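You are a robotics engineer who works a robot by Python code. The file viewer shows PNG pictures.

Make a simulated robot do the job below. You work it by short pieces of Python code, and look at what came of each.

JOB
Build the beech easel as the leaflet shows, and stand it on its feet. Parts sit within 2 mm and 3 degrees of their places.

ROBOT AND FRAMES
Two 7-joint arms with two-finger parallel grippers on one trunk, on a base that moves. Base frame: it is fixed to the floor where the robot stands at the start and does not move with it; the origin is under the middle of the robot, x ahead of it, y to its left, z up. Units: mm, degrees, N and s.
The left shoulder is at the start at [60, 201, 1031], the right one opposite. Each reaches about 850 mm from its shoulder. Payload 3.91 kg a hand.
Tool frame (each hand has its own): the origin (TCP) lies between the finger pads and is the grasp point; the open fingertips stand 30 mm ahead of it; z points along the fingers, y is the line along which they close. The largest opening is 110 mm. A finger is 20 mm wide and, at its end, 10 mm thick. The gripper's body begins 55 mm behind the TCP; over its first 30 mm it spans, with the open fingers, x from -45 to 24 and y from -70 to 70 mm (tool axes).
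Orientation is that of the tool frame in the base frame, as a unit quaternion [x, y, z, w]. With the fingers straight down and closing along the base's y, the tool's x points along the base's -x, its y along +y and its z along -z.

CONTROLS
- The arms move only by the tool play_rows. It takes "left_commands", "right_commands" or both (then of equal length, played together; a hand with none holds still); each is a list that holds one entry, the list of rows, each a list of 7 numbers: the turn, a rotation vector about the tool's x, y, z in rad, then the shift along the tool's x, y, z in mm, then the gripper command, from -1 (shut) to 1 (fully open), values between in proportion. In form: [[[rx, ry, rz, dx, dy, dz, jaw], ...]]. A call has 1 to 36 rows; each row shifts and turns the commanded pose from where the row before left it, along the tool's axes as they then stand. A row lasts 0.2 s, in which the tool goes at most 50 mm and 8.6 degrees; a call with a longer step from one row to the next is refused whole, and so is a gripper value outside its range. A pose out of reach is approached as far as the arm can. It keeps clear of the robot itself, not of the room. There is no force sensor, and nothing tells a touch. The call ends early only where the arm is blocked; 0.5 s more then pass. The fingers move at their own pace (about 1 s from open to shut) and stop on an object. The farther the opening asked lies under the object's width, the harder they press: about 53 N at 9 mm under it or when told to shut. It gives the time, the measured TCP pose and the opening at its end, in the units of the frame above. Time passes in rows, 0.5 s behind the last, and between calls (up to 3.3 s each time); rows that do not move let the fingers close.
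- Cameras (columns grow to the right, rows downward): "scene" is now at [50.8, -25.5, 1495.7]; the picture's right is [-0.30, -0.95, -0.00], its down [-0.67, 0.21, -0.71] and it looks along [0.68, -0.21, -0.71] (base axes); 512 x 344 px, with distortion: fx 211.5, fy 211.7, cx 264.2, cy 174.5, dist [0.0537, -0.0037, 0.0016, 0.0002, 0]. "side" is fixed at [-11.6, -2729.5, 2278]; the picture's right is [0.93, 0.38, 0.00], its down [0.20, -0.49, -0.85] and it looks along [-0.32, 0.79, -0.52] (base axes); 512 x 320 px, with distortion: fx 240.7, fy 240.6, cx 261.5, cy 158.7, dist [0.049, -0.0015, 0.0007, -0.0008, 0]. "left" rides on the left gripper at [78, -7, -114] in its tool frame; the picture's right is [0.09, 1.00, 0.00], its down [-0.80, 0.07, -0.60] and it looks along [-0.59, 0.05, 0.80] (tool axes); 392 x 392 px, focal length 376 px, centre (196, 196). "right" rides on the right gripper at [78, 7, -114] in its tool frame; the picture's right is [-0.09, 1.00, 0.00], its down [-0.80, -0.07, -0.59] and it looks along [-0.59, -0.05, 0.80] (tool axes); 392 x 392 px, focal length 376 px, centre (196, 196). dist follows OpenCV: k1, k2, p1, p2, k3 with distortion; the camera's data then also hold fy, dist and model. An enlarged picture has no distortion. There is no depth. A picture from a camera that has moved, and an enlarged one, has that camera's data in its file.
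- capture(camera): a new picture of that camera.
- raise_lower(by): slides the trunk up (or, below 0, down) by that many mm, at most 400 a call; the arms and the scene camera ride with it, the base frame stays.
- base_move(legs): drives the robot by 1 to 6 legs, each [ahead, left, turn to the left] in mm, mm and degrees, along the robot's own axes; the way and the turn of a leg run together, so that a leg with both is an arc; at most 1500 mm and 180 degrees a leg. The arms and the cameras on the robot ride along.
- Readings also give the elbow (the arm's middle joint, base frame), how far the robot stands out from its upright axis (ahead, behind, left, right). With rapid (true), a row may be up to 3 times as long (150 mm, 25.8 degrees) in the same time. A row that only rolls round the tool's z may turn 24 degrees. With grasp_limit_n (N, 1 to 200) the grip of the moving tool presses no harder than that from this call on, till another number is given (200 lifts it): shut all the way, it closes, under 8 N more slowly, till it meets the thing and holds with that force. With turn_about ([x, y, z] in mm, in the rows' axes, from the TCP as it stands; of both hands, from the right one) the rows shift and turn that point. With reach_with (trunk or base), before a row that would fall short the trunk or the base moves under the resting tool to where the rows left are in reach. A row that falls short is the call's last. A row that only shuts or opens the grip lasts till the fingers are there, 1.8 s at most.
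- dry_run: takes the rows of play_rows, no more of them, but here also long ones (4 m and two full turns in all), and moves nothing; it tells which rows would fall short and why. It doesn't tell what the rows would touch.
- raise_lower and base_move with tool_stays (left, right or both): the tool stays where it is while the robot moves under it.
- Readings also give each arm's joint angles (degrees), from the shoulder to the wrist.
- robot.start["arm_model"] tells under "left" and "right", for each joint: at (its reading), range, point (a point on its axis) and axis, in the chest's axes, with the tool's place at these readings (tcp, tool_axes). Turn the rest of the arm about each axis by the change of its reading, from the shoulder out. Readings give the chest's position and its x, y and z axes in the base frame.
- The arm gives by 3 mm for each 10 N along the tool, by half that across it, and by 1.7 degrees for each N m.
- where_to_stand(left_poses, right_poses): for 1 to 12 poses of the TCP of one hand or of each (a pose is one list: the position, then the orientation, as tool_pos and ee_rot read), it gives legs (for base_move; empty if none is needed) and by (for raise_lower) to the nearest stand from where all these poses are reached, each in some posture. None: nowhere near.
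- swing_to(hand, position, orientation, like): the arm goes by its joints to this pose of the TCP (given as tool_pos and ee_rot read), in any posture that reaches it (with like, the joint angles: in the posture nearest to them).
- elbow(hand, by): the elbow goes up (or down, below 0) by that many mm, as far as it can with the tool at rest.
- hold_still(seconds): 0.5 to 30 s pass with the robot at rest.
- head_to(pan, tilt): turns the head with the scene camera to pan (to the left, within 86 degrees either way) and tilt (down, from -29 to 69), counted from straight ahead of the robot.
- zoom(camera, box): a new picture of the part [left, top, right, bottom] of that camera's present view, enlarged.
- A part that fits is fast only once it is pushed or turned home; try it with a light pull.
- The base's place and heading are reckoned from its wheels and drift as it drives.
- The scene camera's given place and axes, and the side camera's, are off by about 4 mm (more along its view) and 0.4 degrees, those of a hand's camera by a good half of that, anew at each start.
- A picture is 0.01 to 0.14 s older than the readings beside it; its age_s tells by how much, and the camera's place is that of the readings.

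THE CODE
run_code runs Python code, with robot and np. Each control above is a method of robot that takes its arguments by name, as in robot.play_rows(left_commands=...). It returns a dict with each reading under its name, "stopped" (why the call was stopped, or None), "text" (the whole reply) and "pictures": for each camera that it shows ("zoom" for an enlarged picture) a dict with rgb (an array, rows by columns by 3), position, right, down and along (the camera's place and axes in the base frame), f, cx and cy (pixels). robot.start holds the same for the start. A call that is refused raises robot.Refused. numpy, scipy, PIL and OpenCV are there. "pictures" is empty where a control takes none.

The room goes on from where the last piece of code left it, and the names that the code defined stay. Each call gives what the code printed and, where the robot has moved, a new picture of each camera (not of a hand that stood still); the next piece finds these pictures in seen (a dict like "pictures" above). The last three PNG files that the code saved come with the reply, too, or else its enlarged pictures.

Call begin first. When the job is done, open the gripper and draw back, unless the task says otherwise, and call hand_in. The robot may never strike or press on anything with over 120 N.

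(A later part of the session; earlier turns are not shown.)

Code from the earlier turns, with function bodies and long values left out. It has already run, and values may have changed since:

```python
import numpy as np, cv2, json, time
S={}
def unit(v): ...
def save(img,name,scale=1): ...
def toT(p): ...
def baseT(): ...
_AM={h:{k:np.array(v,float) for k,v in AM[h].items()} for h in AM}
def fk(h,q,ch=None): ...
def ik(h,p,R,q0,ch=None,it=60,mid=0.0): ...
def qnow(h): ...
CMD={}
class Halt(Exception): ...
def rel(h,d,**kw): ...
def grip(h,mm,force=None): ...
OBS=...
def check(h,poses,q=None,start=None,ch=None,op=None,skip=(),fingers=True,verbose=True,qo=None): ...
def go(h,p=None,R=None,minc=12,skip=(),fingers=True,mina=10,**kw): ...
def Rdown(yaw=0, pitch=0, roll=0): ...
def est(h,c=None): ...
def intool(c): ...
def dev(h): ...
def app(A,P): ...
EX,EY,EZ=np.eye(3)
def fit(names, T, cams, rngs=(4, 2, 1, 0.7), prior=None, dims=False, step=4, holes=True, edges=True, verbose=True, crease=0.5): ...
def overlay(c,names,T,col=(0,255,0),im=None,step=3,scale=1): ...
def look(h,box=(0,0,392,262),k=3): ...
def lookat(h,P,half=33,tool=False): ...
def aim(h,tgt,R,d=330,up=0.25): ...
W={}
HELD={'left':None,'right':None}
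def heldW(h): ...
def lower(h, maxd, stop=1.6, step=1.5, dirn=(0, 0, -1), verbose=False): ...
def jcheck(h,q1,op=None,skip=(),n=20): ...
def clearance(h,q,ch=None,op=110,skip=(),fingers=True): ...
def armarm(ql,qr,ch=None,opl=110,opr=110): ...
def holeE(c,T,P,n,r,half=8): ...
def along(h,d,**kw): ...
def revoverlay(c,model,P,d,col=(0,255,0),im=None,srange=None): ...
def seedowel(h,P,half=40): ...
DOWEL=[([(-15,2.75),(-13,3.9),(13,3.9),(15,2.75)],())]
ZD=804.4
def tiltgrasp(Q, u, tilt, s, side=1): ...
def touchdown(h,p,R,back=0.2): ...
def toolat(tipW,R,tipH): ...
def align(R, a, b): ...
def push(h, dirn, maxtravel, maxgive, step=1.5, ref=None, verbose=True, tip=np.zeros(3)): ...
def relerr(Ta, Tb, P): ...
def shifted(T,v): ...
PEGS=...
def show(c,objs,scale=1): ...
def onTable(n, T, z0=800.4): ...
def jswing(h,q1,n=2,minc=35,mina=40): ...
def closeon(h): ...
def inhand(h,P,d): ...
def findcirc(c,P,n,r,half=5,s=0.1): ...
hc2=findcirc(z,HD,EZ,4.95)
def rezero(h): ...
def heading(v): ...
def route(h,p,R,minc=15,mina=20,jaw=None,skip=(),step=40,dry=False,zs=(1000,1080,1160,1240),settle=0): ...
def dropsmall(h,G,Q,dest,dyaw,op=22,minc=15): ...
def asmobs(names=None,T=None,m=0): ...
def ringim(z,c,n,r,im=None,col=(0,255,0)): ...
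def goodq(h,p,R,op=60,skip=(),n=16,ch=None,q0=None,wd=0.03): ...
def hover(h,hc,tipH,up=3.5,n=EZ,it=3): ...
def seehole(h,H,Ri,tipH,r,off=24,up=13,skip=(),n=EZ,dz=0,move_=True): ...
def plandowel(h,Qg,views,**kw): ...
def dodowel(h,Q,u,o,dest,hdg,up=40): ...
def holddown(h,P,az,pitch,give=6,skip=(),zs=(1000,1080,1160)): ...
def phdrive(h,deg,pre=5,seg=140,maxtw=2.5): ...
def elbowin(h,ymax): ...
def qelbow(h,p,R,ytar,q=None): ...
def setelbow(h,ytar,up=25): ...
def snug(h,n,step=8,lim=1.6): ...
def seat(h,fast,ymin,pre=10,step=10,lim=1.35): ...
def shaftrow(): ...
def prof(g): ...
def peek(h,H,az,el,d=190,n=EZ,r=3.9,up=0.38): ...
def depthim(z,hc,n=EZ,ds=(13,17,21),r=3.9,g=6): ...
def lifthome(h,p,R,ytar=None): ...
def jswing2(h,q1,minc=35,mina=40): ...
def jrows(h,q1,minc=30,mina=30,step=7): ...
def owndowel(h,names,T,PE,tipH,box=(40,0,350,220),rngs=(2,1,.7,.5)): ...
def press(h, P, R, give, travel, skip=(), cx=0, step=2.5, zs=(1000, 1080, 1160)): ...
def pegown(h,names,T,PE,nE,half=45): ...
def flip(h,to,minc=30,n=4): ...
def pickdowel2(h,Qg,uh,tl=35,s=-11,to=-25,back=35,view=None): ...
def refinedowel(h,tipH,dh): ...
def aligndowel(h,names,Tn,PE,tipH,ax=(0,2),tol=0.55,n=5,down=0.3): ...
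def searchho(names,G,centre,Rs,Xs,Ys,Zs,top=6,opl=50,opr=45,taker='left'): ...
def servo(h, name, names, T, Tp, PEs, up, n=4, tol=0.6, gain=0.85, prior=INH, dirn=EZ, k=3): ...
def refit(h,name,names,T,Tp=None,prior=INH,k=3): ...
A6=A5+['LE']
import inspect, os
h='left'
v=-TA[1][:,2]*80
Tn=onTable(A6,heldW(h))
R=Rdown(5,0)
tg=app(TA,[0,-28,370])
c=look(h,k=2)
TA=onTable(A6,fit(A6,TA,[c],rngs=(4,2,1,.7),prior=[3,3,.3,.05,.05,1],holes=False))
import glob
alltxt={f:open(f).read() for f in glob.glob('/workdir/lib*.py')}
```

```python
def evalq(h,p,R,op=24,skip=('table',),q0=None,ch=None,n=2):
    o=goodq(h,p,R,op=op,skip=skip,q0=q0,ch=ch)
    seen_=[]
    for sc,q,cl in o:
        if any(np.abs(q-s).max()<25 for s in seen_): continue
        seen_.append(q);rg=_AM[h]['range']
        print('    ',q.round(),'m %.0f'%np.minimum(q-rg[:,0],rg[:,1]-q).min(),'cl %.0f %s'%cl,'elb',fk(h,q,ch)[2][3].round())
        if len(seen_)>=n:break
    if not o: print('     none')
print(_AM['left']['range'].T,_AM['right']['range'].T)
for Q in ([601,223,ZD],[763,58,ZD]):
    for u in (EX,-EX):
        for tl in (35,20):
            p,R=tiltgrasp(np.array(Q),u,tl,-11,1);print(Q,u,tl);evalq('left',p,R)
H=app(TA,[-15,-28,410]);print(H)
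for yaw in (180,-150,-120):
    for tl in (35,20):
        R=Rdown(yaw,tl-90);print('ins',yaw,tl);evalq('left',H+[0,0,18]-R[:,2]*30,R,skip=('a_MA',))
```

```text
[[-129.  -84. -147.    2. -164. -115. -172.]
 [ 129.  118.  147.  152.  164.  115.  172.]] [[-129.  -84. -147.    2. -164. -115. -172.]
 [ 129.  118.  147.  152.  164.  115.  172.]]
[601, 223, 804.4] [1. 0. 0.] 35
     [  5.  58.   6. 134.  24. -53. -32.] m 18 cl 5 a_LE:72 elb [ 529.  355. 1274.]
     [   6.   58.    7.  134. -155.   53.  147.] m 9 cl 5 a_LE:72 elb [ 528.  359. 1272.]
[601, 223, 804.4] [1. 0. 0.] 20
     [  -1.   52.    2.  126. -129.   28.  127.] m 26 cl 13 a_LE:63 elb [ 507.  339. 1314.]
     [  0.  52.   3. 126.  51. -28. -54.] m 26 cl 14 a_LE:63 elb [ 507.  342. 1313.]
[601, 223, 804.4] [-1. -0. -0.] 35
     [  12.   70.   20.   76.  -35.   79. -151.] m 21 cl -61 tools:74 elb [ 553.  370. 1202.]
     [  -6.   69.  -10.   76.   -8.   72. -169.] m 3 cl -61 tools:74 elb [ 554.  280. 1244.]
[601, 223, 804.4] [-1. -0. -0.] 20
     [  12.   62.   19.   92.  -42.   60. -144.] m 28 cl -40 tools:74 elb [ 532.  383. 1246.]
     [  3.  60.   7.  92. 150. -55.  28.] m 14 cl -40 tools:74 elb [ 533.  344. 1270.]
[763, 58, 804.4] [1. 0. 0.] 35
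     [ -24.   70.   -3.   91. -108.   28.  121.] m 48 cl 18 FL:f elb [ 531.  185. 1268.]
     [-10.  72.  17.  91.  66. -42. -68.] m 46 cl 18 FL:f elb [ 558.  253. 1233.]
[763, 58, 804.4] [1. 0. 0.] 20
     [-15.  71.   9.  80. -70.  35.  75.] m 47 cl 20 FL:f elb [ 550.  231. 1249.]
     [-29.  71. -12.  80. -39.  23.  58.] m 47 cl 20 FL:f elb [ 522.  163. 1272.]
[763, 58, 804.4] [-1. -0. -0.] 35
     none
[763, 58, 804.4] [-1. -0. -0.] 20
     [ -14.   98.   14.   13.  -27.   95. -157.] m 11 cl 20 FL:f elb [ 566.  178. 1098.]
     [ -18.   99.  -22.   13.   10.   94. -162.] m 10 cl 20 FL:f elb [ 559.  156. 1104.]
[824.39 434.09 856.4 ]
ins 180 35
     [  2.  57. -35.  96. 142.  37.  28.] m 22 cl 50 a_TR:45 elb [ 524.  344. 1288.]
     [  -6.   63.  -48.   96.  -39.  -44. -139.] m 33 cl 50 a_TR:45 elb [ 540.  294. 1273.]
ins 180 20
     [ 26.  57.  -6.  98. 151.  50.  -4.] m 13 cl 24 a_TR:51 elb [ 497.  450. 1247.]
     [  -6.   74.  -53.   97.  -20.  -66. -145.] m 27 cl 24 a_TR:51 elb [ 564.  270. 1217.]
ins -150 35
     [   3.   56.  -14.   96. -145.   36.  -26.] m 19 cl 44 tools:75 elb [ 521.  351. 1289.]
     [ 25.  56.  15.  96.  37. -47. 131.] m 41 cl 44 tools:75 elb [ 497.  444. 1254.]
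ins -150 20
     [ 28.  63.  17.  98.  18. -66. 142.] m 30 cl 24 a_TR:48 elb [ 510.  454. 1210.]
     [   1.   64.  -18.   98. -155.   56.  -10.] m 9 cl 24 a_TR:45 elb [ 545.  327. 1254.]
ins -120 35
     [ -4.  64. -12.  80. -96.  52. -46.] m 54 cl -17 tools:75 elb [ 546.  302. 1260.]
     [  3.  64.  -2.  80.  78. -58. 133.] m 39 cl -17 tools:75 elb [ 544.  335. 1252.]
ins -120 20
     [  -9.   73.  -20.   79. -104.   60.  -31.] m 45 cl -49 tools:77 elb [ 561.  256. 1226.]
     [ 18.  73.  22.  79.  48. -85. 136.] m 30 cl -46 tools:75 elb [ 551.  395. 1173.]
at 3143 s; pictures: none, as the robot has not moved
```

```python
h='left';print(qnow(h),qnow('right'))
Qg=np.array([763,58,ZD]);R=Rdown(0,15)
route(h,aim(h,Qg,R,300,0.3),R,jaw=24,settle=2,minc=18,zs=(1080,1160));rezero(h)
Q,u,z=seedowel(h,Qg);u=u*np.sign(u[0]);print(Q,heading(u),qnow(h));save(revoverlay(z,DOWEL,Q,u),'a.png')
p,R=tiltgrasp(Q,u,35,-11,1)
try: print(route(h,p+[0,0,45],R,minc=12,jaw=24,dry=True))
except Halt as e: print(e)
```

```text
[  1.9  38.1 -13.4  70.  -12.3  68.8  -2.6] [ 81.5  31.4 119.7 127.8 -45.9  68.4  14.8]
fitrev d [ 0.    0.02 -0.1  -0.03 -0.12] sd [0.21 0.03 0.28 0.1  0.18] n 120 med 0.05 inl 0.96
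[765.93  59.8  804.3 ] -0.3554499115361416 [-37.   51.8 -13.6  91.1 -24.4  36.3  46.1]
([(array([745.91,  59.92, 875.71]), array([[-0.82,  0.01,  0.57],
       [ 0.01,  1.  , -0.  ],
       [-0.57,  0.  , -0.82]]))], array([-50.31,  72.76, -37.58,  93.3 , -30.44,   1.73,  66.62]))
at 3149 s; pictures: scene, left, side, a.png
```

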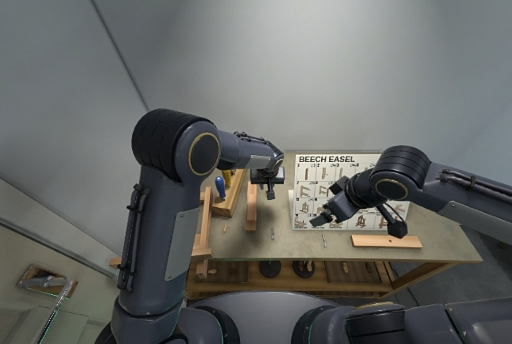

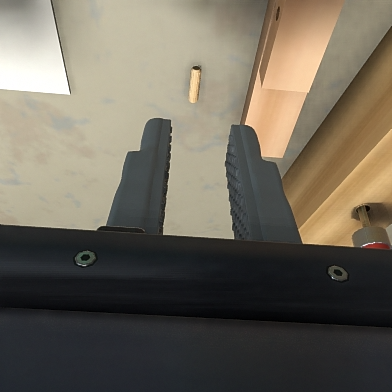

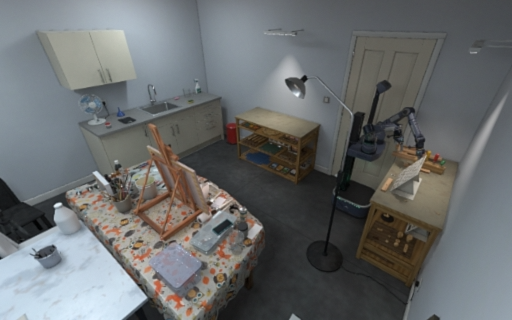

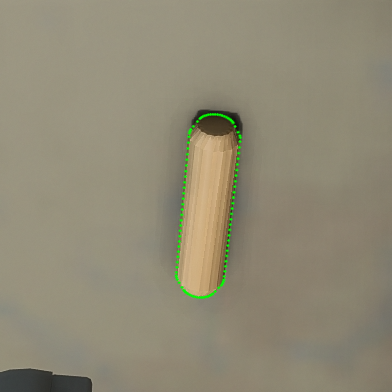

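```python
q1,e=ik(h,p+[0,0,110],R,[-22,66,0,91,-105,30,118]);print(q1,e,jcheck(h,q1))
jswing(h,q1,n=2,minc=25)
go(h,p+[0,0,45],R,jaw=24,quiet=True,settle=1);print(rezero(h),qnow(h))
touchdown(h,p,R);w=closeon(h);ce,dh=inhand(h,Q,u)
rel(h,[0,0,10],step=5,quiet=True);rel(h,[0,0,60],step=20,quiet=True,settle=1)
z2=lookat(h,ce,50,tool=True);tipH=ce+15*dh
print('opening',w,ce,dh,qnow(h));save(revoverlay(intool(z2),DOWEL,ce,dh),'a.png')
r_=refinedowel(h,tipH,dh);print([getattr(x,'shape',None) for x in r_],r_[:2])
```

```text
[-24.85  55.57   2.12  94.78 -86.51  31.81  97.08] 0.0035953777911154968 ((44.09185343287447, 'leaf:1'), 116.80500761386517, np.float64(940.7105354022833))
jswing (44.09185343287447, 'leaf:1') arm 117 zmin 941
swing left err [0.13 0.42 0.17] [ 0.09 -0.12  0.11] J [-32.7  53.5  -8.2  93.4 -53.3  32.8  70.6] elbow [ 468.5   201.56 1355.8 ]
swing left err [-0.79  0.48 -0.34] [ 0.06  0.13 -0.06] J [-25.7  55.2   1.   95.3 -86.   31.1  97.2] elbow [ 491.56  224.46 1341.9 ]
[-0.19  0.4  -0.72] [-26.1  64.   -3.3  93.7 -99.   27.3 112.3]
touch: travel 4 give 2.32 z-plan -0.10
xy err [-0.42 -1.85  0.16]
left opening 6.4
left opening 6.4
opening 6.4 [-1.03  0.   33.42] [-0.81  0.    0.58] [-26.4  60.6  -2.   94.6 -94.7  28.2 107.8]
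fitrev d [ 0.29 -0.16  0.4   0.27  1.03] sd [0.25 0.09 0.48 0.27 0.42] n 40 med 0.12 inl 0.95
[(3,), (3,), (392, 392, 3)] (array([-12.8 ,  -0.23,  42.73]), array([-0.8 , -0.  ,  0.59]))
at 3163 s; pictures: scene, left, side, a.png
```

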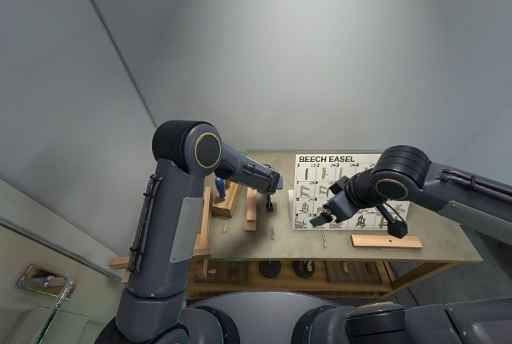

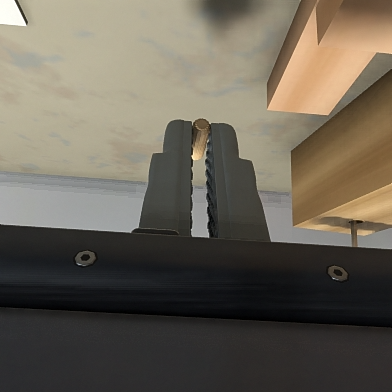

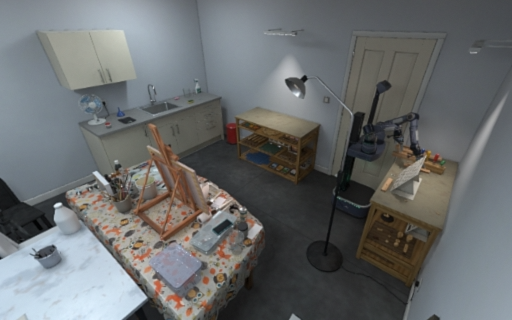

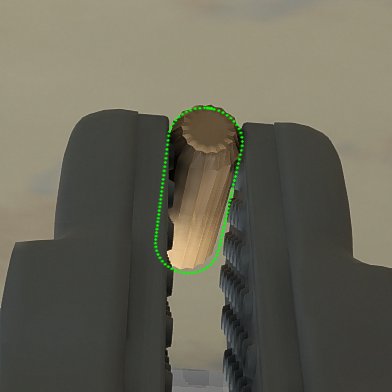

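```python
tipH,dh=r_[0],r_[1];tipH[1]=0
H=app(TA,[-15,-28,410])
for yaw in (-150,-160,-170):
    Ri=align(Rdown(yaw,-55),dh,-EZ);p=toolat(H+[0,0,90],Ri,tipH)[0]
    print(yaw);evalq(h,p,Ri,skip=(),n=3)
    try: o=route(h,p,Ri,dry=True,zs=(1080,1160,1240));print('route',[x[0].round() for x in o[0]],o[1].round())
    except Halt as e: print(e)
```

```text
-150
     [  -2.   43.  -15.   99. -128.   28.  -43.] m 36 cl 89 tools:14 elb [ 471.  349. 1353.]
     [  7.  42.  -4.  99.  53. -33. 129.] m 43 cl 88 tools:14 elb [ 465.  380. 1345.]
     [ -29.   59.  -59.   99.   -4.  -13. -142.] m 30 cl 89 tools:14 elb [ 495.  196. 1328.]
route [array([ 745.,   59., 1080.]), array([ 773.,  240., 1080.]), array([ 801.,  421., 1080.]), array([801., 421., 982.])] [  13.   42.    5.   99. -127.   37.  -55.]
-160
     [  9.  40.  -7. 101.  34. -24. 140.] m 32 cl 93 leftwall:30 elb [ 455.  389. 1351.]
     [   8.   40.   -7.  101. -146.   24.  -40.] m 18 cl 93 leftwall:30 elb [ 455.  389. 1351.]
     [ -22.   53.  -53.  101.  -20.  -20. -140.] m 32 cl 93 leftwall:30 elb [ 490.  243. 1344.]
route [array([ 745.,   59., 1080.]), array([ 772.,  242., 1080.]), array([ 799.,  425., 1080.]), array([799., 425., 982.])] [  21.   40.   10.  101. -139.   29.  -55.]
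-170
     [ 22.  38.   5. 101.  19. -19. 139.] m 33 cl 67 leftwall:85 elb [ 435.  435. 1340.]
     [-16.  49. -49. 101. 142.  26.  44.] m 22 cl 81 leftwall:30 elb [ 486.  282. 1350.]
     [ -15.   48.  -48.  101.  -38.  -25. -137.] m 35 cl 81 leftwall:30 elb [ 485.  284. 1351.]
route [array([ 745.,   59., 1080.]), array([ 771.,  244., 1080.]), array([ 798.,  430., 1080.]), array([798., 430., 982.])] [  34.   40.   22.  101. -148.   23.  -62.]
at 3163 s; pictures: none, as the robot has not moved
```

```python
Ri=align(Rdown(-150,-55),dh,-EZ);p=toolat(H+[0,0,90],Ri,tipH)[0]
route(h,p,Ri,zs=(1120,1160),settle=1);rezero(h);print(qnow(h),toT(S['left_elbow']),baseT()[1]+S['stands out'][2])
hc,z=seehole(h,H,Ri,tipH,3.8,off=38,up=13)
save(ringim(z,hc,EZ,3.8),'a.png');print(qnow(h),baseT()[1]+S['stands out'][2])
```

```text
[  14.8   41.3    6.9   99.4 -126.7   37.4  -56.4] [ 457.7   413.24 1339.2 ] 479.7287170335044
hole [-0.03 -0.06  0.  ] r 3.86 q 1.00
[  18.8   50.7    9.3  104.8 -141.6   47.8  -41.9] 494.7287170335044
at 3174 s; pictures: scene, left, side, a.png
```

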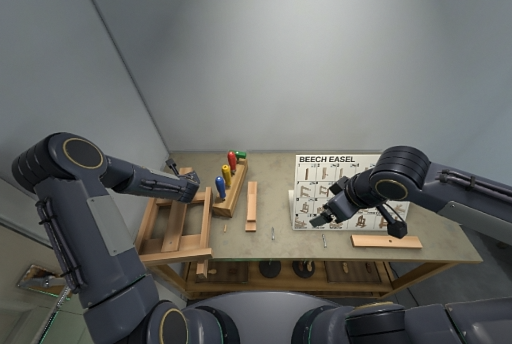

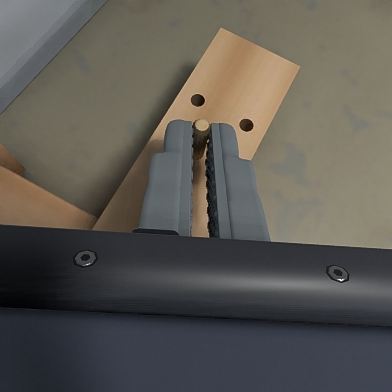

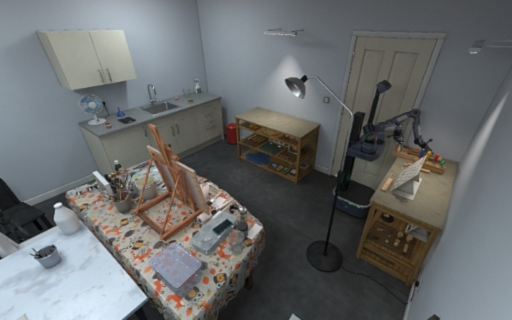

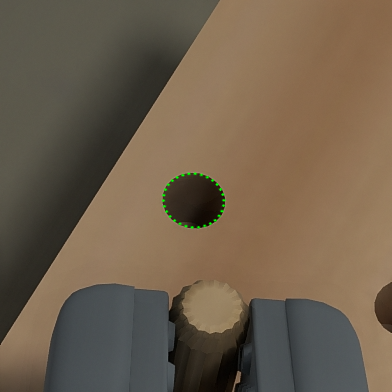

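```python
hover(h,hc,tipH,up=3.0)
PE=np.array([-15,-28,410.]);Tn=shifted(TA,hc-H)
z=lookat(h,app(TA,[0,-28,410]),55);o_,rr,q=findcirc(z,app(Tn,[15,-28,410]),EZ,3.8,half=4)
print('other hole',o_-app(Tn,[15,-28,410]),q,'tip-hole',app(z['tool'],tipH)-(o_+app(Tn,PE)-app(Tn,[15,-28,410])))
save(ringim(z,o_,EZ,3.8),'a.png')
E_,Tn2,c=owndowel(h,['MA'],Tn,PE,tipH);print(E_);save(overlay(c,['MA'],Tn2),'b.png')
```

```text
hover err [0.05 0.54 3.53]
other hole [-0.2 -0.2  0. ] 0.0 tip-hole [0.37 0.59 3.65]
[-0.36 -4.72  0.25]
at 3177 s; pictures: scene, left, side, a.png, b.png
```

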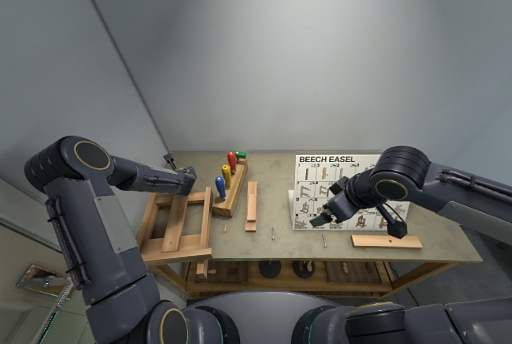

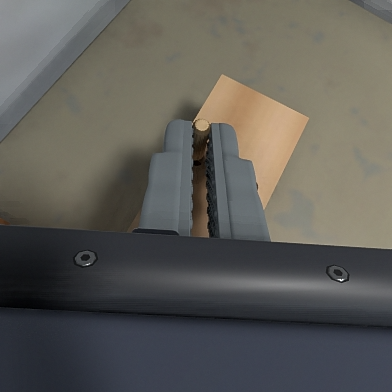

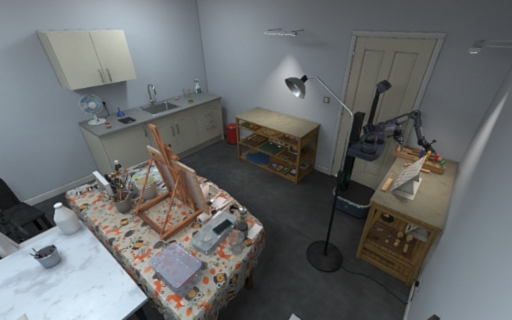

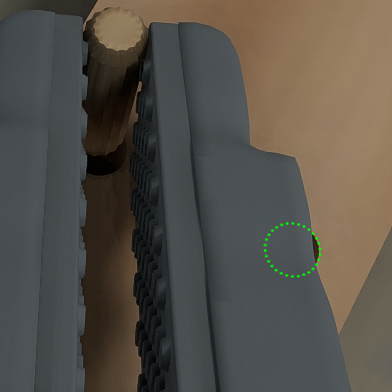

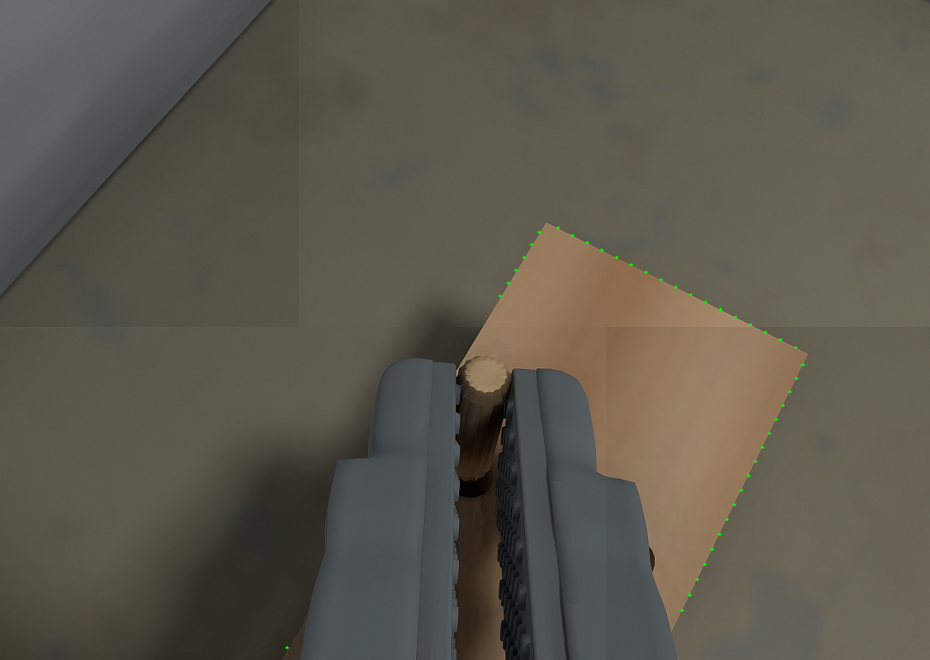

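```python
rel(h,[0,-0.3,0],quiet=True);rezero(h)
a,g=push(h,[0,0,-1],10.5,4.2,step=1.5,tip=tipH)
print(app(est(h),tipH)-hc,dev(h),S['left_opening'])
z=lookat(h,app(TA,[0,-28,410]),55);save(z['rgb'],'a.png')
```

```text
cmd/went/give/side/ang: 1.5 0.6 0.9 0.5 0.1 | 3.0 2.4 0.6 0.6 0.1 | 4.5 3.8 0.7 0.2 0.1 | 6.0 4.8 1.2 0.9 0.1 | 7.5 5.4 2.1 0.6 0.2 | 9.0 5.1 3.9 0.5 0.3 | 10.5 5.8 4.7 0.4 0.4
[ 0.08 -0.18 -3.71] (array([ 0.08, -0.66,  4.2 ]), array([ 0.2 , -0.32, -0.05])) 6.4
at 3182 s; pictures: scene, left, side, a.png
```

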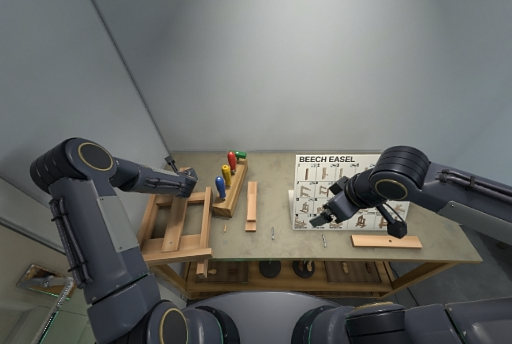

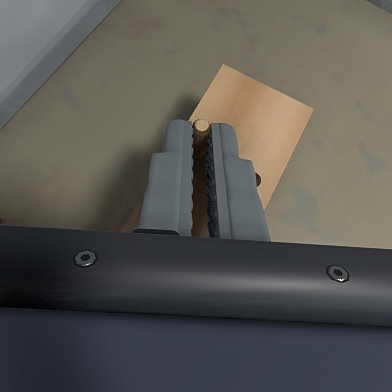

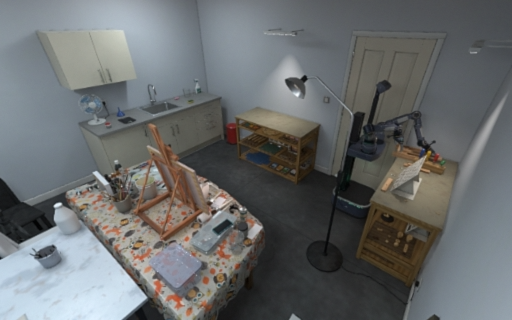

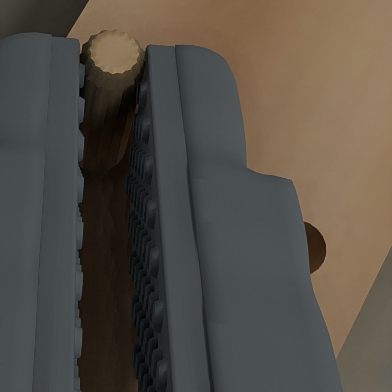

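```python
rel(h,[0,0,2.5],quiet=True)
ql=qnow('left');print(fk('left',ql)[2][[3,5]])
for PEh in ([110,-28,130],[110,-28,110]):
  P=app(TA,PEh)
  for az,pt in ((90,25),(70,25),(90,35),(60,35),(110,30)):
    R=Rdown(az,pt);p=P-R@np.array([10,0,30.])
    q,e=ik('right',p,R,qnow('right'));q2,e2=ik('right',p+[0,0,40],R,q)
    print(PEh,az,pt,q.round(),'e %.1f'%e,clearance('right',q,None,0,('a_UR',)),'arm %.0f %.0f'%(armarm(ql,q,None,7,0),armarm(ql,q2,None,7,0)))
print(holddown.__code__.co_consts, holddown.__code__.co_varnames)
```

```text
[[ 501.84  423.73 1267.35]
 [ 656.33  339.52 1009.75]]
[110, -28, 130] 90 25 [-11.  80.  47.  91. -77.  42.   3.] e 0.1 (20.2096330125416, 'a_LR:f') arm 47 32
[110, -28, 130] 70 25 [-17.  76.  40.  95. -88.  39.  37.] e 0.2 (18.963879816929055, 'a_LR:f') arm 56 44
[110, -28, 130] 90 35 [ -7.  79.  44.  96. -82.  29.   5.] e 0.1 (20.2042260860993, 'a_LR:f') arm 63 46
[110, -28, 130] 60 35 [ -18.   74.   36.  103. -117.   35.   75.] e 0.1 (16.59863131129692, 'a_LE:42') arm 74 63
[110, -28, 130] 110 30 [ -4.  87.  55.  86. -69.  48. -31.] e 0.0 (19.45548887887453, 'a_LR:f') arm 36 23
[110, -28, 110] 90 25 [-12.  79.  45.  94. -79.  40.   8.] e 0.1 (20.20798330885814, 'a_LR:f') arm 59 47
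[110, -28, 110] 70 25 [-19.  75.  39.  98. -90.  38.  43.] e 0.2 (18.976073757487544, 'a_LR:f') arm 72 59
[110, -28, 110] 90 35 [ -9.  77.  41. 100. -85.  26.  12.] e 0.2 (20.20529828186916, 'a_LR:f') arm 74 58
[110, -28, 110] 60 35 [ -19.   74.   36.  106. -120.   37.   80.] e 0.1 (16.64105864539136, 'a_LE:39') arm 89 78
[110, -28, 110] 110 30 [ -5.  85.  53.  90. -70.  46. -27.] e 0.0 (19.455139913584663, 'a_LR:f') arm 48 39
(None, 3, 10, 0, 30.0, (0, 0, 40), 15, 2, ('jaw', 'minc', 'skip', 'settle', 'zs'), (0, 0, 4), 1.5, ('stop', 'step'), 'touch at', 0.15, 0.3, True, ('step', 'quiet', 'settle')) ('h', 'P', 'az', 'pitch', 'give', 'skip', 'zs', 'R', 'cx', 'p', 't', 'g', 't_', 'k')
at 3182 s; pictures: scene, side
```

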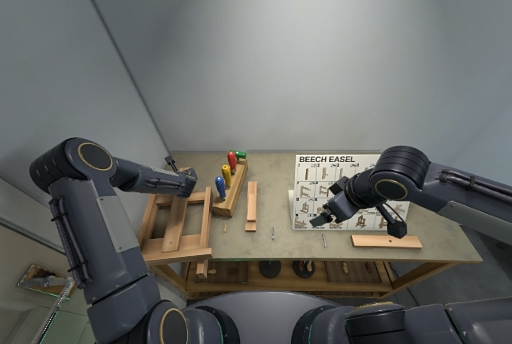

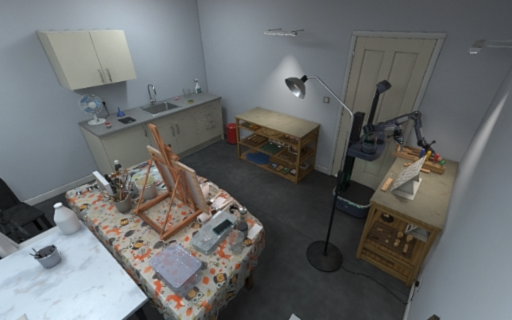

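```python
holddown('right',app(TA,[110,-28,120]),90,30,give=6,skip=('a_UR',))
print(qnow('right'),dev('right'))
a,g=push(h,[0,0,-1],6.0,8,step=1.5,tip=tipH)
print(app(est(h),tipH)-hc,dev(h),S['left_opening'])
z=lookat(h,app(TA,[0,-28,410]),55);save(z['rgb'],'a.png')
```

```text
Traceback (most recent call last):
  File "code367", line 1, in <module>
    holddown('right',app(TA,[110,-28,120]),90,30,give=6,skip=('a_UR',))
    ~~~~~~~~^^^^^^^^^^^^^^^^^^^^^^^^^^^^^^^^^^^^^^^^^^^^^^^^^^^^^^^^^^^
  File "code287", line 3, in holddown
    route(h,p+[0,0,40],R,jaw=0,minc=15,skip=skip,settle=2,zs=zs);rezero(h)
    ~~~~~^^^^^^^^^^^^^^^^^^^^^^^^^^^^^^^^^^^^^^^^^^^^^^^^^^^^^^^
Halt: no route (np.True_, 0.4119567973306175, 'a_LE:f', 11.178351391231274)
at 3182 s; pictures: none, as the robot has not moved
```

```python
grip('right',0)
holddown('right',app(TA,[110,-28,120]),90,30,give=6,skip=('a_UR',))
print(qnow('right'),dev('right'))
a,g=push(h,[0,0,-1],6.0,8,step=1.5,tip=tipH)
print(app(est(h),tipH)-hc,dev(h),S['left_opening'])
z=lookat(h,app(TA,[0,-28,410]),55);save(z['rgb'],'a.png')
```

```text
right opening 0.3
touch at 0.6147324212687408
(array([-0.21,  0.76,  2.41]), array([-0.17, -0.03,  0.41]))
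[ -8.1  80.6  47.6  95.2 -83.8  37.5   7.3] (array([-0.21,  0.76,  2.41]), array([-0.17, -0.03,  0.41]))
cmd/went/give/side/ang: 1.5 -1.3 2.8 1.0 0.2 | 3.0 -0.8 3.8 1.4 0.3 | 4.5 -0.4 4.9 1.3 0.4 | 6.0 1.9 4.1 0.9 0.4 | 7.5 2.8 4.7 1.0 0.6 | 9.0 2.6 6.4 1.7 0.8 | 10.5 3.9 6.6 1.3 0.9 | 12.0 5.6 6.4 1.6 1.0 | 13.5 5.9 7.6 2.1 1.2 | 15.0 6.4 8.6 0.9 1.2
[  0.65   0.44 -10.44] (array([ 0.26, -0.37,  9.58]), array([ 0.63, -1.04,  0.12])) 6.4
at 3199 s; pictures: scene, right, left, side, a.png
```

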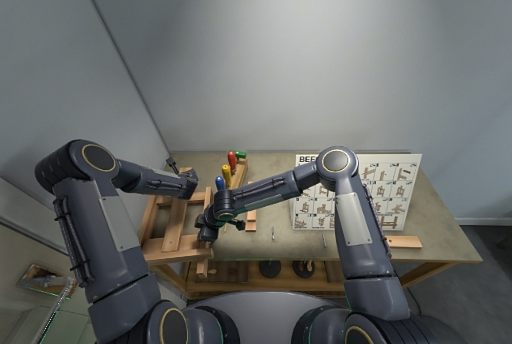

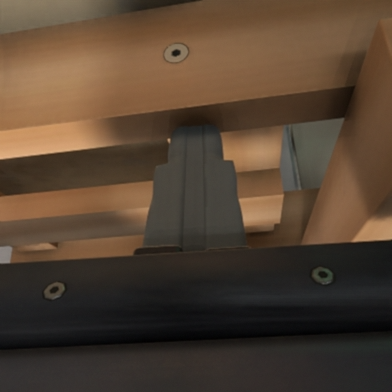

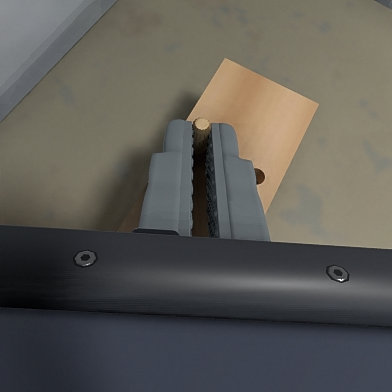

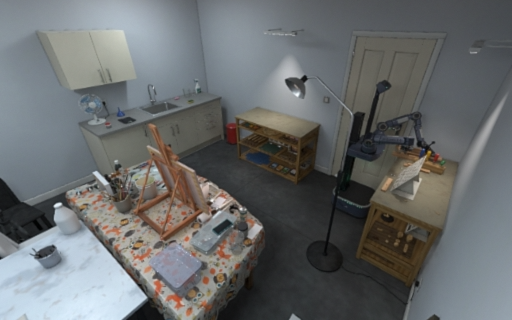

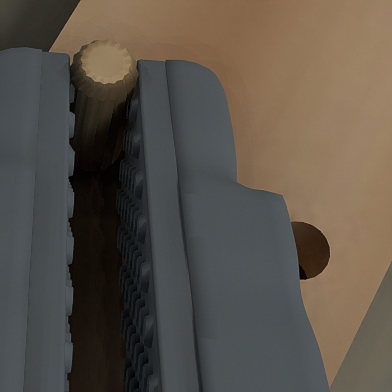

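```python
rel(h,[0,0,dev(h)[0][2]-0.8],step=4,quiet=True,settle=1);print(dev(h),dev('right'))
grip(h,17);rel(h,-CMD[h][1][:,2]*14+[0,0,6],step=8,quiet=True);rel(h,-unit([Ri[0,2],Ri[1,2],0])*25+[0,0,15],step=15,quiet=True,jaw=60,settle=3);rezero(h)
ht,im,Tn=pegown(h,A6,TA,[-15,-28,410],[0,-1,0]);save(im,'a.png');print(relerr(Tn,TA,[0,-28,410]))
```

```text
(array([ 1.46, -1.36,  2.53]), array([ 0.1 , -0.18,  0.01])) (array([-0.27,  1.03,  4.2 ]), array([-0.08,  0.04,  0.44]))
left opening 17.7
peg stands 21.2 tilt 0.1
(array([ 1.1 , -0.19,  0.17]), array([-0.02, -0.04, -0.01]))
at 3202 s; pictures: scene, left, side, a.png
```

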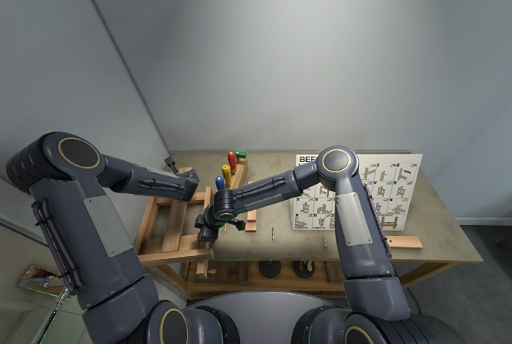

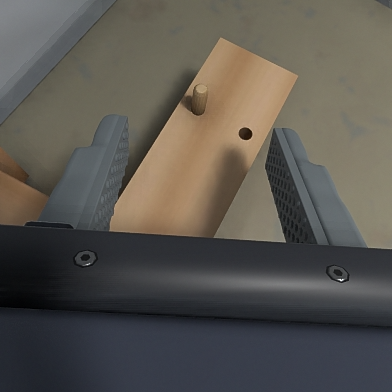

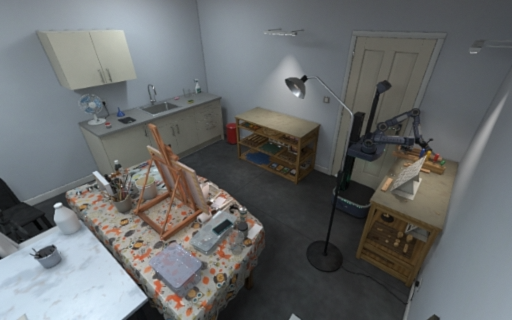

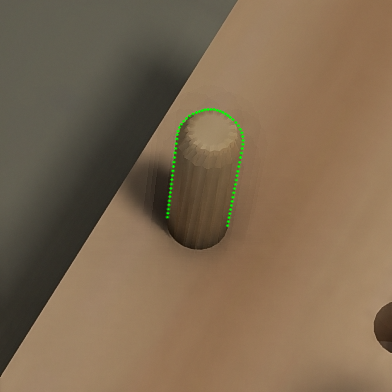

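```python
rel('left',[0,10,110],step=25,quiet=True)
g='right';rel(g,[0,0,12],step=4,quiet=True);rel(g,[0,-40,60],step=20,quiet=True,settle=1);rezero(g)
Q,u,o=plandowel(g,[601,223],[(60,70,280),(90,65,280),(30,65,280)],modes=('side',),skews=(0,),pitches=(0,15,-15),rolls=(0,))
print(qnow(g))
```

```text
fitrev d [ 0.12 -0.06 -0.04 -0.    0.21] sd [0.07 0.08 0.27 0.1  0.19] n 120 med 0.06 inl 0.93
dowel [601.9  221.86 804.36] 179.85905852199826
  plan ['side', 0, 0, 0, 1, 22.0] clear 17 block:45 [-21.  82.  30.  76. -61.  57.  79.]
  plan ['side', 0, 15, 0, 1, 22.0] clear 11 a_LE:69 [-28.  78.  24.  86. -78.  49. 100.]
[-17.2  70.   45.3  82.  -61.2  72.4  20.8]
at 3208 s; pictures: scene, right, left, side, a.png
```

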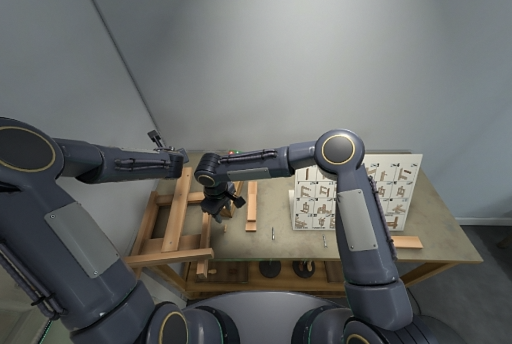

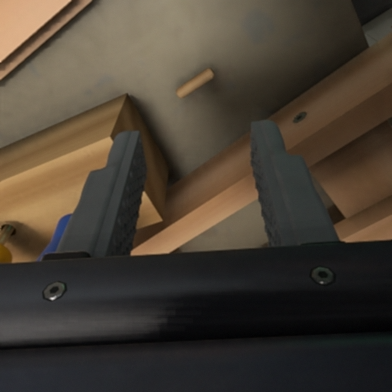

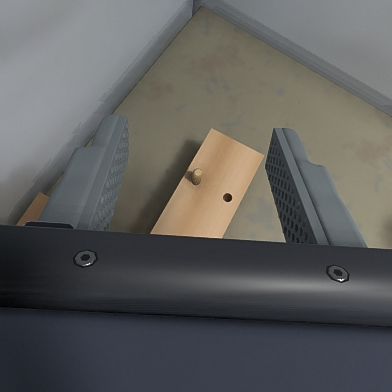

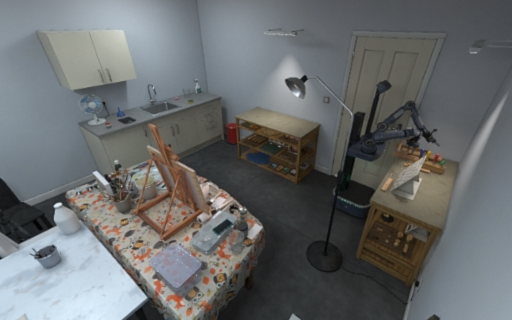

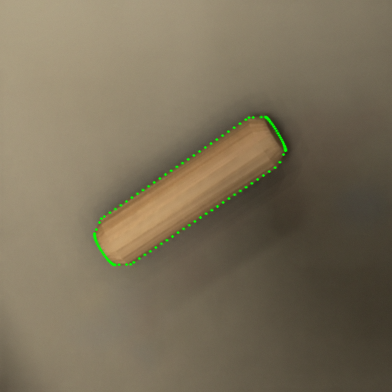

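```python
dest=np.array([720,55,ZD])
p,R=o[7],o[8]
print(check(g,[(p+[0,0,90],R),(p+(dest-Q)+[0,0,90],R),(p+(dest-Q),R)],op=22,skip=('table',)))
pl,Rl=tiltgrasp(dest,EX,35,-11,1);evalq('left',pl,Rl)
```

```text
chk [602. 222. 920.] ikerr 0.1 clear 19 tools:45 arm 24 [-22.  72.  35.  78. -56.  65.  77.]
chk [720.  55. 920.] ikerr 0.0 clear 1 tools:12 arm 45 [ -1.  66.  34.  75. -56.  66.  53.]
chk [720.  55. 830.] ikerr 0.0 clear 21 leaf:78 arm 207 [ -0.  75.  30.  73. -61.  58.  55.]
[(np.float64(0.1470537239464204), (18.524227501886237, 'tools:45'), 23.756726980467732, array([-22.19,  72.1 ,  34.83,  77.69, -55.59,  65.06,  76.84])), (np.float64(0.007035430831400338), (1.0943930682924936, 'tools:12'), 45.11338489264881, array([ -1.26,  65.9 ,  34.03,  74.97, -56.14,  66.49,  52.97])), (np.float64(0.006560217800856981), (21.23198883373395, 'leaf:78'), 206.66121161577576, array([ -0.14,  75.22,  29.58,  73.05, -61.15,  58.34,  54.56]))]
     [  -0.   76.   32.   99. -123.   58.  112.] m 41 cl 20 FL:f elb [ 569.  298. 1193.]
     [ -25.   69.   -0.   99. -115.   34.  131.] m 41 cl 20 FL:f elb [ 526.  185. 1277.]
at 3208 s; pictures: none, as the robot has not moved
```

```python
go('left',CMD['left'][0]+[30,20,60],quiet=True);print(baseT()[1]+S['stands out'][2])
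w,G,u2=dodowel(g,Q,u,o,None,None)
print(w,u2)
dropsmall(g,G,Q,dest,0,op=22,minc=14)
rezero(g);Q2,u2,z=seedowel(g,dest);print(Q2,heading(u2));save(revoverlay(z,DOWEL,Q2,u2),'a.png')
```

```text
482.7287170335044
touch: travel 4 give 2.32 z-plan -0.64
xy err [ 0.69 -0.96 -0.84]
right opening 6.6
right opening 6.6
6.6 [-1.  0.  0.]
right cmd [721.34  54.07 899.86] err [ 2.89 -2.92  2.58] ang [-0.4   0.4   0.53] open 6.6
right opening 21.9
fitrev d [ 0.13 -0.06 -0.11 -0.02  0.15] sd [0.1  0.04 0.26 0.1  0.21] n 120 med 0.09 inl 1.00
[720.92  54.78 804.29] -179.64565456684798
at 3231 s; pictures: scene, right, left, side, b.png, a.png
```

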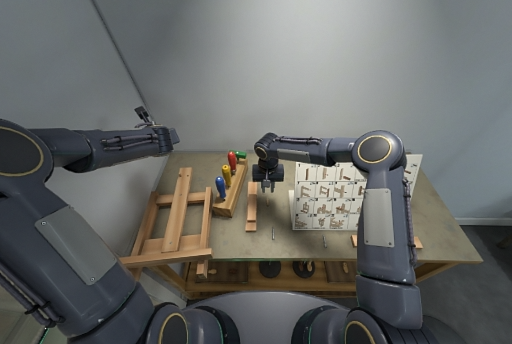

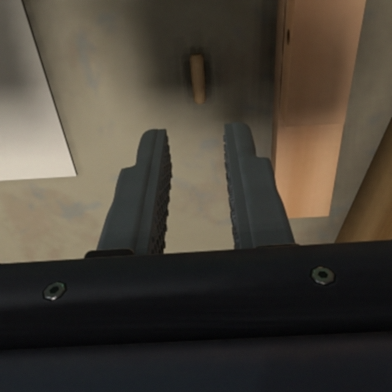

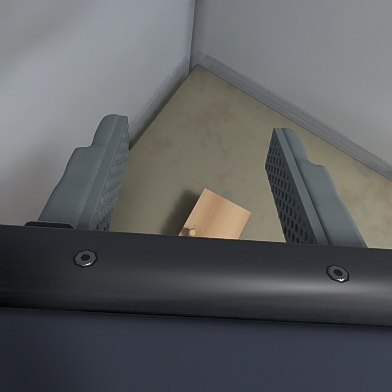

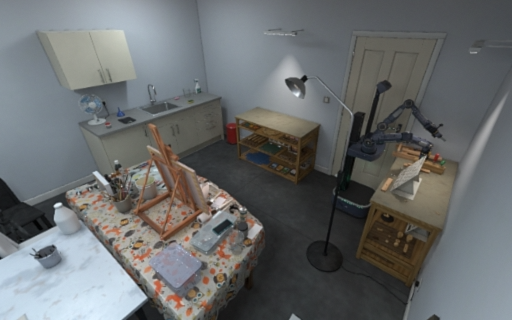

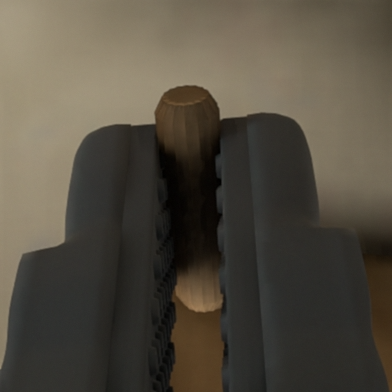

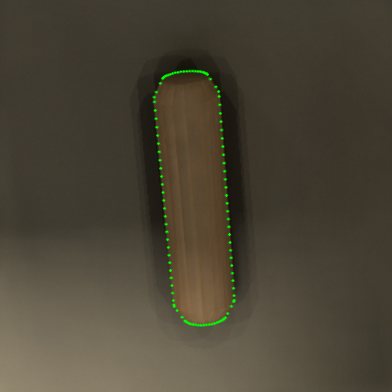

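```python
grip(g,0);route(g,[470,-130,1020],Rdown(70,25),minc=14,settle=0)
h='left';u=u2*np.sign(u2[0]);p,R=tiltgrasp(Q2,u,35,-11,1)
Rv=Rdown(0,20);pv=aim(h,Q2,Rv,290,0.3);print(pv)
grip(h,24)
route(h,p+[-20,0,200],R,minc=18,zs=(1120,1160));print(qnow(h))
route(h,pv,Rv,minc=15,settle=2);rezero(h);print(qnow(h))
Q,u,z=seedowel(h,Q2);u=u*np.sign(u[0]);print(Q,heading(u),qnow(h));save(revoverlay(z,DOWEL,Q,u),'a.png')
p,R=tiltgrasp(Q,u,35,-11,1)
print(route(h,p+[0,0,45],R,minc=12,jaw=24,dry=True))
```

```text
right opening 0.0
[649.    54.28 945.73]
left opening 24.4
[-22.   41.4  17.8 105.4 -81.2  45.9  94.3]
[-16.7  50.6  19.8 104.5 -73.5  44.   88.3]
fitrev d [-0.06  0.   -0.07 -0.04  0.08] sd [0.23 0.03 0.27 0.1  0.17] n 120 med 0.06 inl 1.00
[720.43  54.93 804.33] 0.49046998861690033 [-16.7  50.6  19.8 104.5 -73.5  44.   88.3]
([(array([700.41,  54.76, 875.71]), array([[-0.82, -0.01,  0.57],
       [-0.01,  1.  ,  0.  ],
       [-0.57,  0.  , -0.82]]))], array([ -22.47,   62.5 ,    6.17,  101.57, -107.54,   37.16,  120.7 ]))
at 3245 s; pictures: scene, right, left, side, a.png
```

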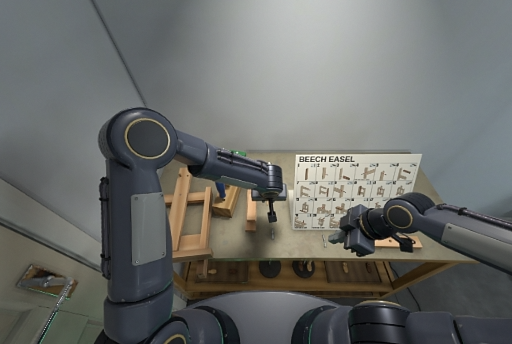

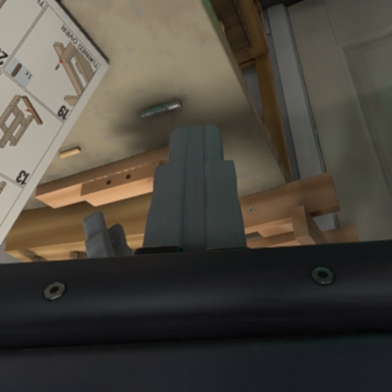

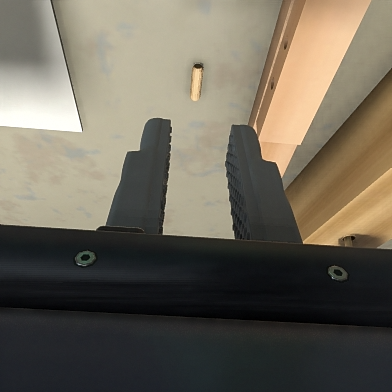

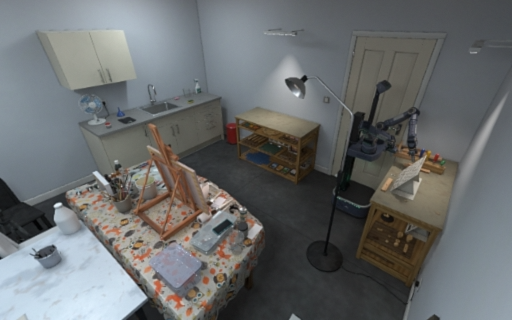

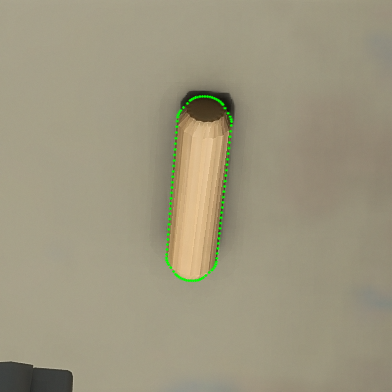

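```python
route(h,p+[0,0,45],R,minc=12,jaw=24,settle=1);print(rezero(h),qnow(h))
touchdown(h,p,R);w=closeon(h);ce,dh=inhand(h,Q,u)
rel(h,[0,0,10],step=5,quiet=True);rel(h,[0,0,60],step=20,quiet=True,settle=1)
tipH=ce+15*dh;print('opening',w,tipH,dh)
if not 5<w<8: raise Halt('odd width')
r_=refinedowel(h,tipH,dh);tipH,dh=r_[0],r_[1];tipH[1]=0;save(r_[2],'b.png');print(tipH,dh)
PEGS['MA']=[([-15,-28,410],[0,-1,0],21.2)]
H=app(TA,[15,-28,410]);OBS['peg1']=(app(TA,[-15,-38.6,410]),TA[1],np.array([4,10.6,4.]))
Ri=align(Rdown(-155,-55),dh,-EZ);p=toolat(H+[0,0,90],Ri,tipH)[0]
print(check(h,[(toolat(H+[0,0,-9],Ri,tipH)[0],Ri)],q=ik(h,p,Ri,[15,41,7,99,-127,37,-56])[0],start=(p,Ri),op=17,skip=('a_MA',)))
route(h,p,Ri,zs=(1120,1160),settle=1);rezero(h);print(qnow(h),toT(S['left_elbow']),baseT()[1]+S['stands out'][2])
hc,z=seehole(h,H,Ri,tipH,3.8,off=38,up=13)
save(ringim(z,hc,EZ,3.8),'a.png');print(qnow(h),baseT()[1]+S['stands out'][2])
```

```text
[ 0.08 -1.82 -1.51] [ -21.2   63.     7.9  101.6 -108.4   38.6  120.6]
touch: travel 5 give 1.73 z-plan -0.06
xy err [-0.59  1.79 -0.08]
left opening 6.9
left opening 6.4
opening 6.3 [-14.19   0.    42.17] [-0.82  0.    0.57]
fitrev d [-0.04 -0.09  0.02  0.15  0.92] sd [0.26 0.11 0.48 0.26 0.41] n 28 med 0.07 inl 1.00
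[-14.09   0.    42.38] [-0.81 -0.    0.59]
chk [803. 393. 884.] ikerr 0.0 clear 7 peg1:f arm 279 [  19.   56.    9.   97. -146.   44.  -43.]
[(np.float64(0.006373855718762437), (7.1554699318535935, 'peg1:f'), 278.856540704766, array([  19.18,   56.34,    9.19,   97.09, -146.17,   43.7 ,  -43.49]))]
[  18.3   41.9   14.1  100.9 -130.2   39.5  -58.8] [ 455.75  422.04 1330.2 ] 494.7287170335044
hole [1.36 0.32 0.  ] r 3.87 q 1.00
[  21.4   51.4   14.3  107.1 -145.8   50.1  -43.9] 507.7287170335044
at 3269 s; pictures: scene, left, side, b.png, a.png
```

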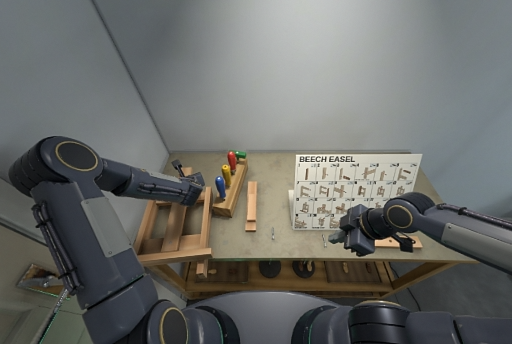

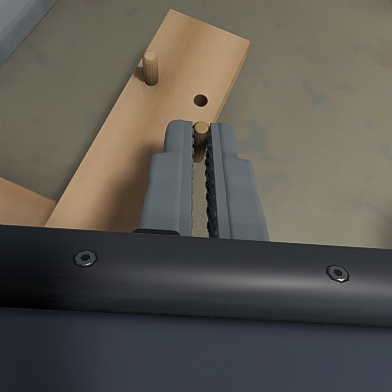

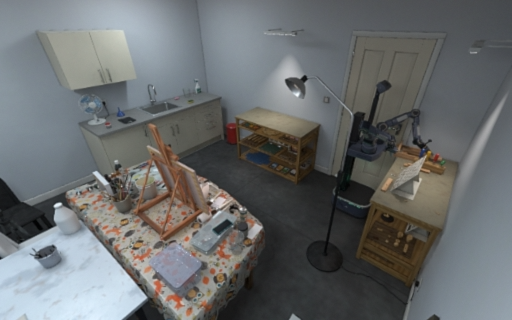

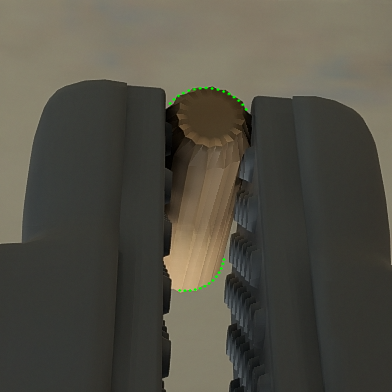

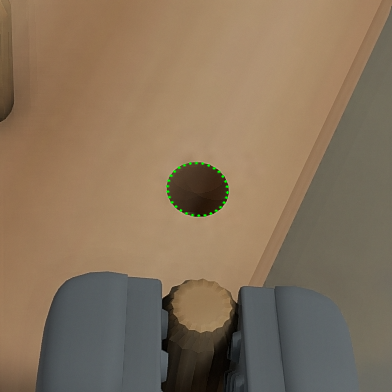

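```python
save(depthim(z,hc,ds=(11,13,15)),'b.png')
TA=shifted(TA,[1.2,0.1,0]);W['A']=TA;asmobs(A6,TA)
holddown('right',app(TA,[110,-28,120]),90,30,give=7,skip=('a_UR',))
rezero(h);z=lookat(h,hc,45);hc2,rr,q=findcirc(z,hc,EZ,3.8,half=4);print(hc2-hc,q);hc=hc2
hover(h,hc,tipH,up=3.0)
PE=np.array([15,-28,410.]);Tn=shifted(TA,hc-app(TA,PE))
E_,Tn2,c=owndowel(h,['MA'],Tn,PE,tipH);print(E_);save(overlay(c,['MA'],Tn2),'a.png')
```

```text
Traceback (most recent call last):
  File "code375", line 3, in <module>
    holddown('right',app(TA,[110,-28,120]),90,30,give=7,skip=('a_UR',))
    ~~~~~~~~^^^^^^^^^^^^^^^^^^^^^^^^^^^^^^^^^^^^^^^^^^^^^^^^^^^^^^^^^^^
  File "code287", line 3, in holddown
    route(h,p+[0,0,40],R,jaw=0,minc=15,skip=skip,settle=2,zs=zs);rezero(h)
    ~~~~~^^^^^^^^^^^^^^^^^^^^^^^^^^^^^^^^^^^^^^^^^^^^^^^^^^^^^^^
Halt: no route (np.True_, 50.035269405498894, 'a_LE:f', -5.219509655117854)
at 3269 s; pictures: b.png
```

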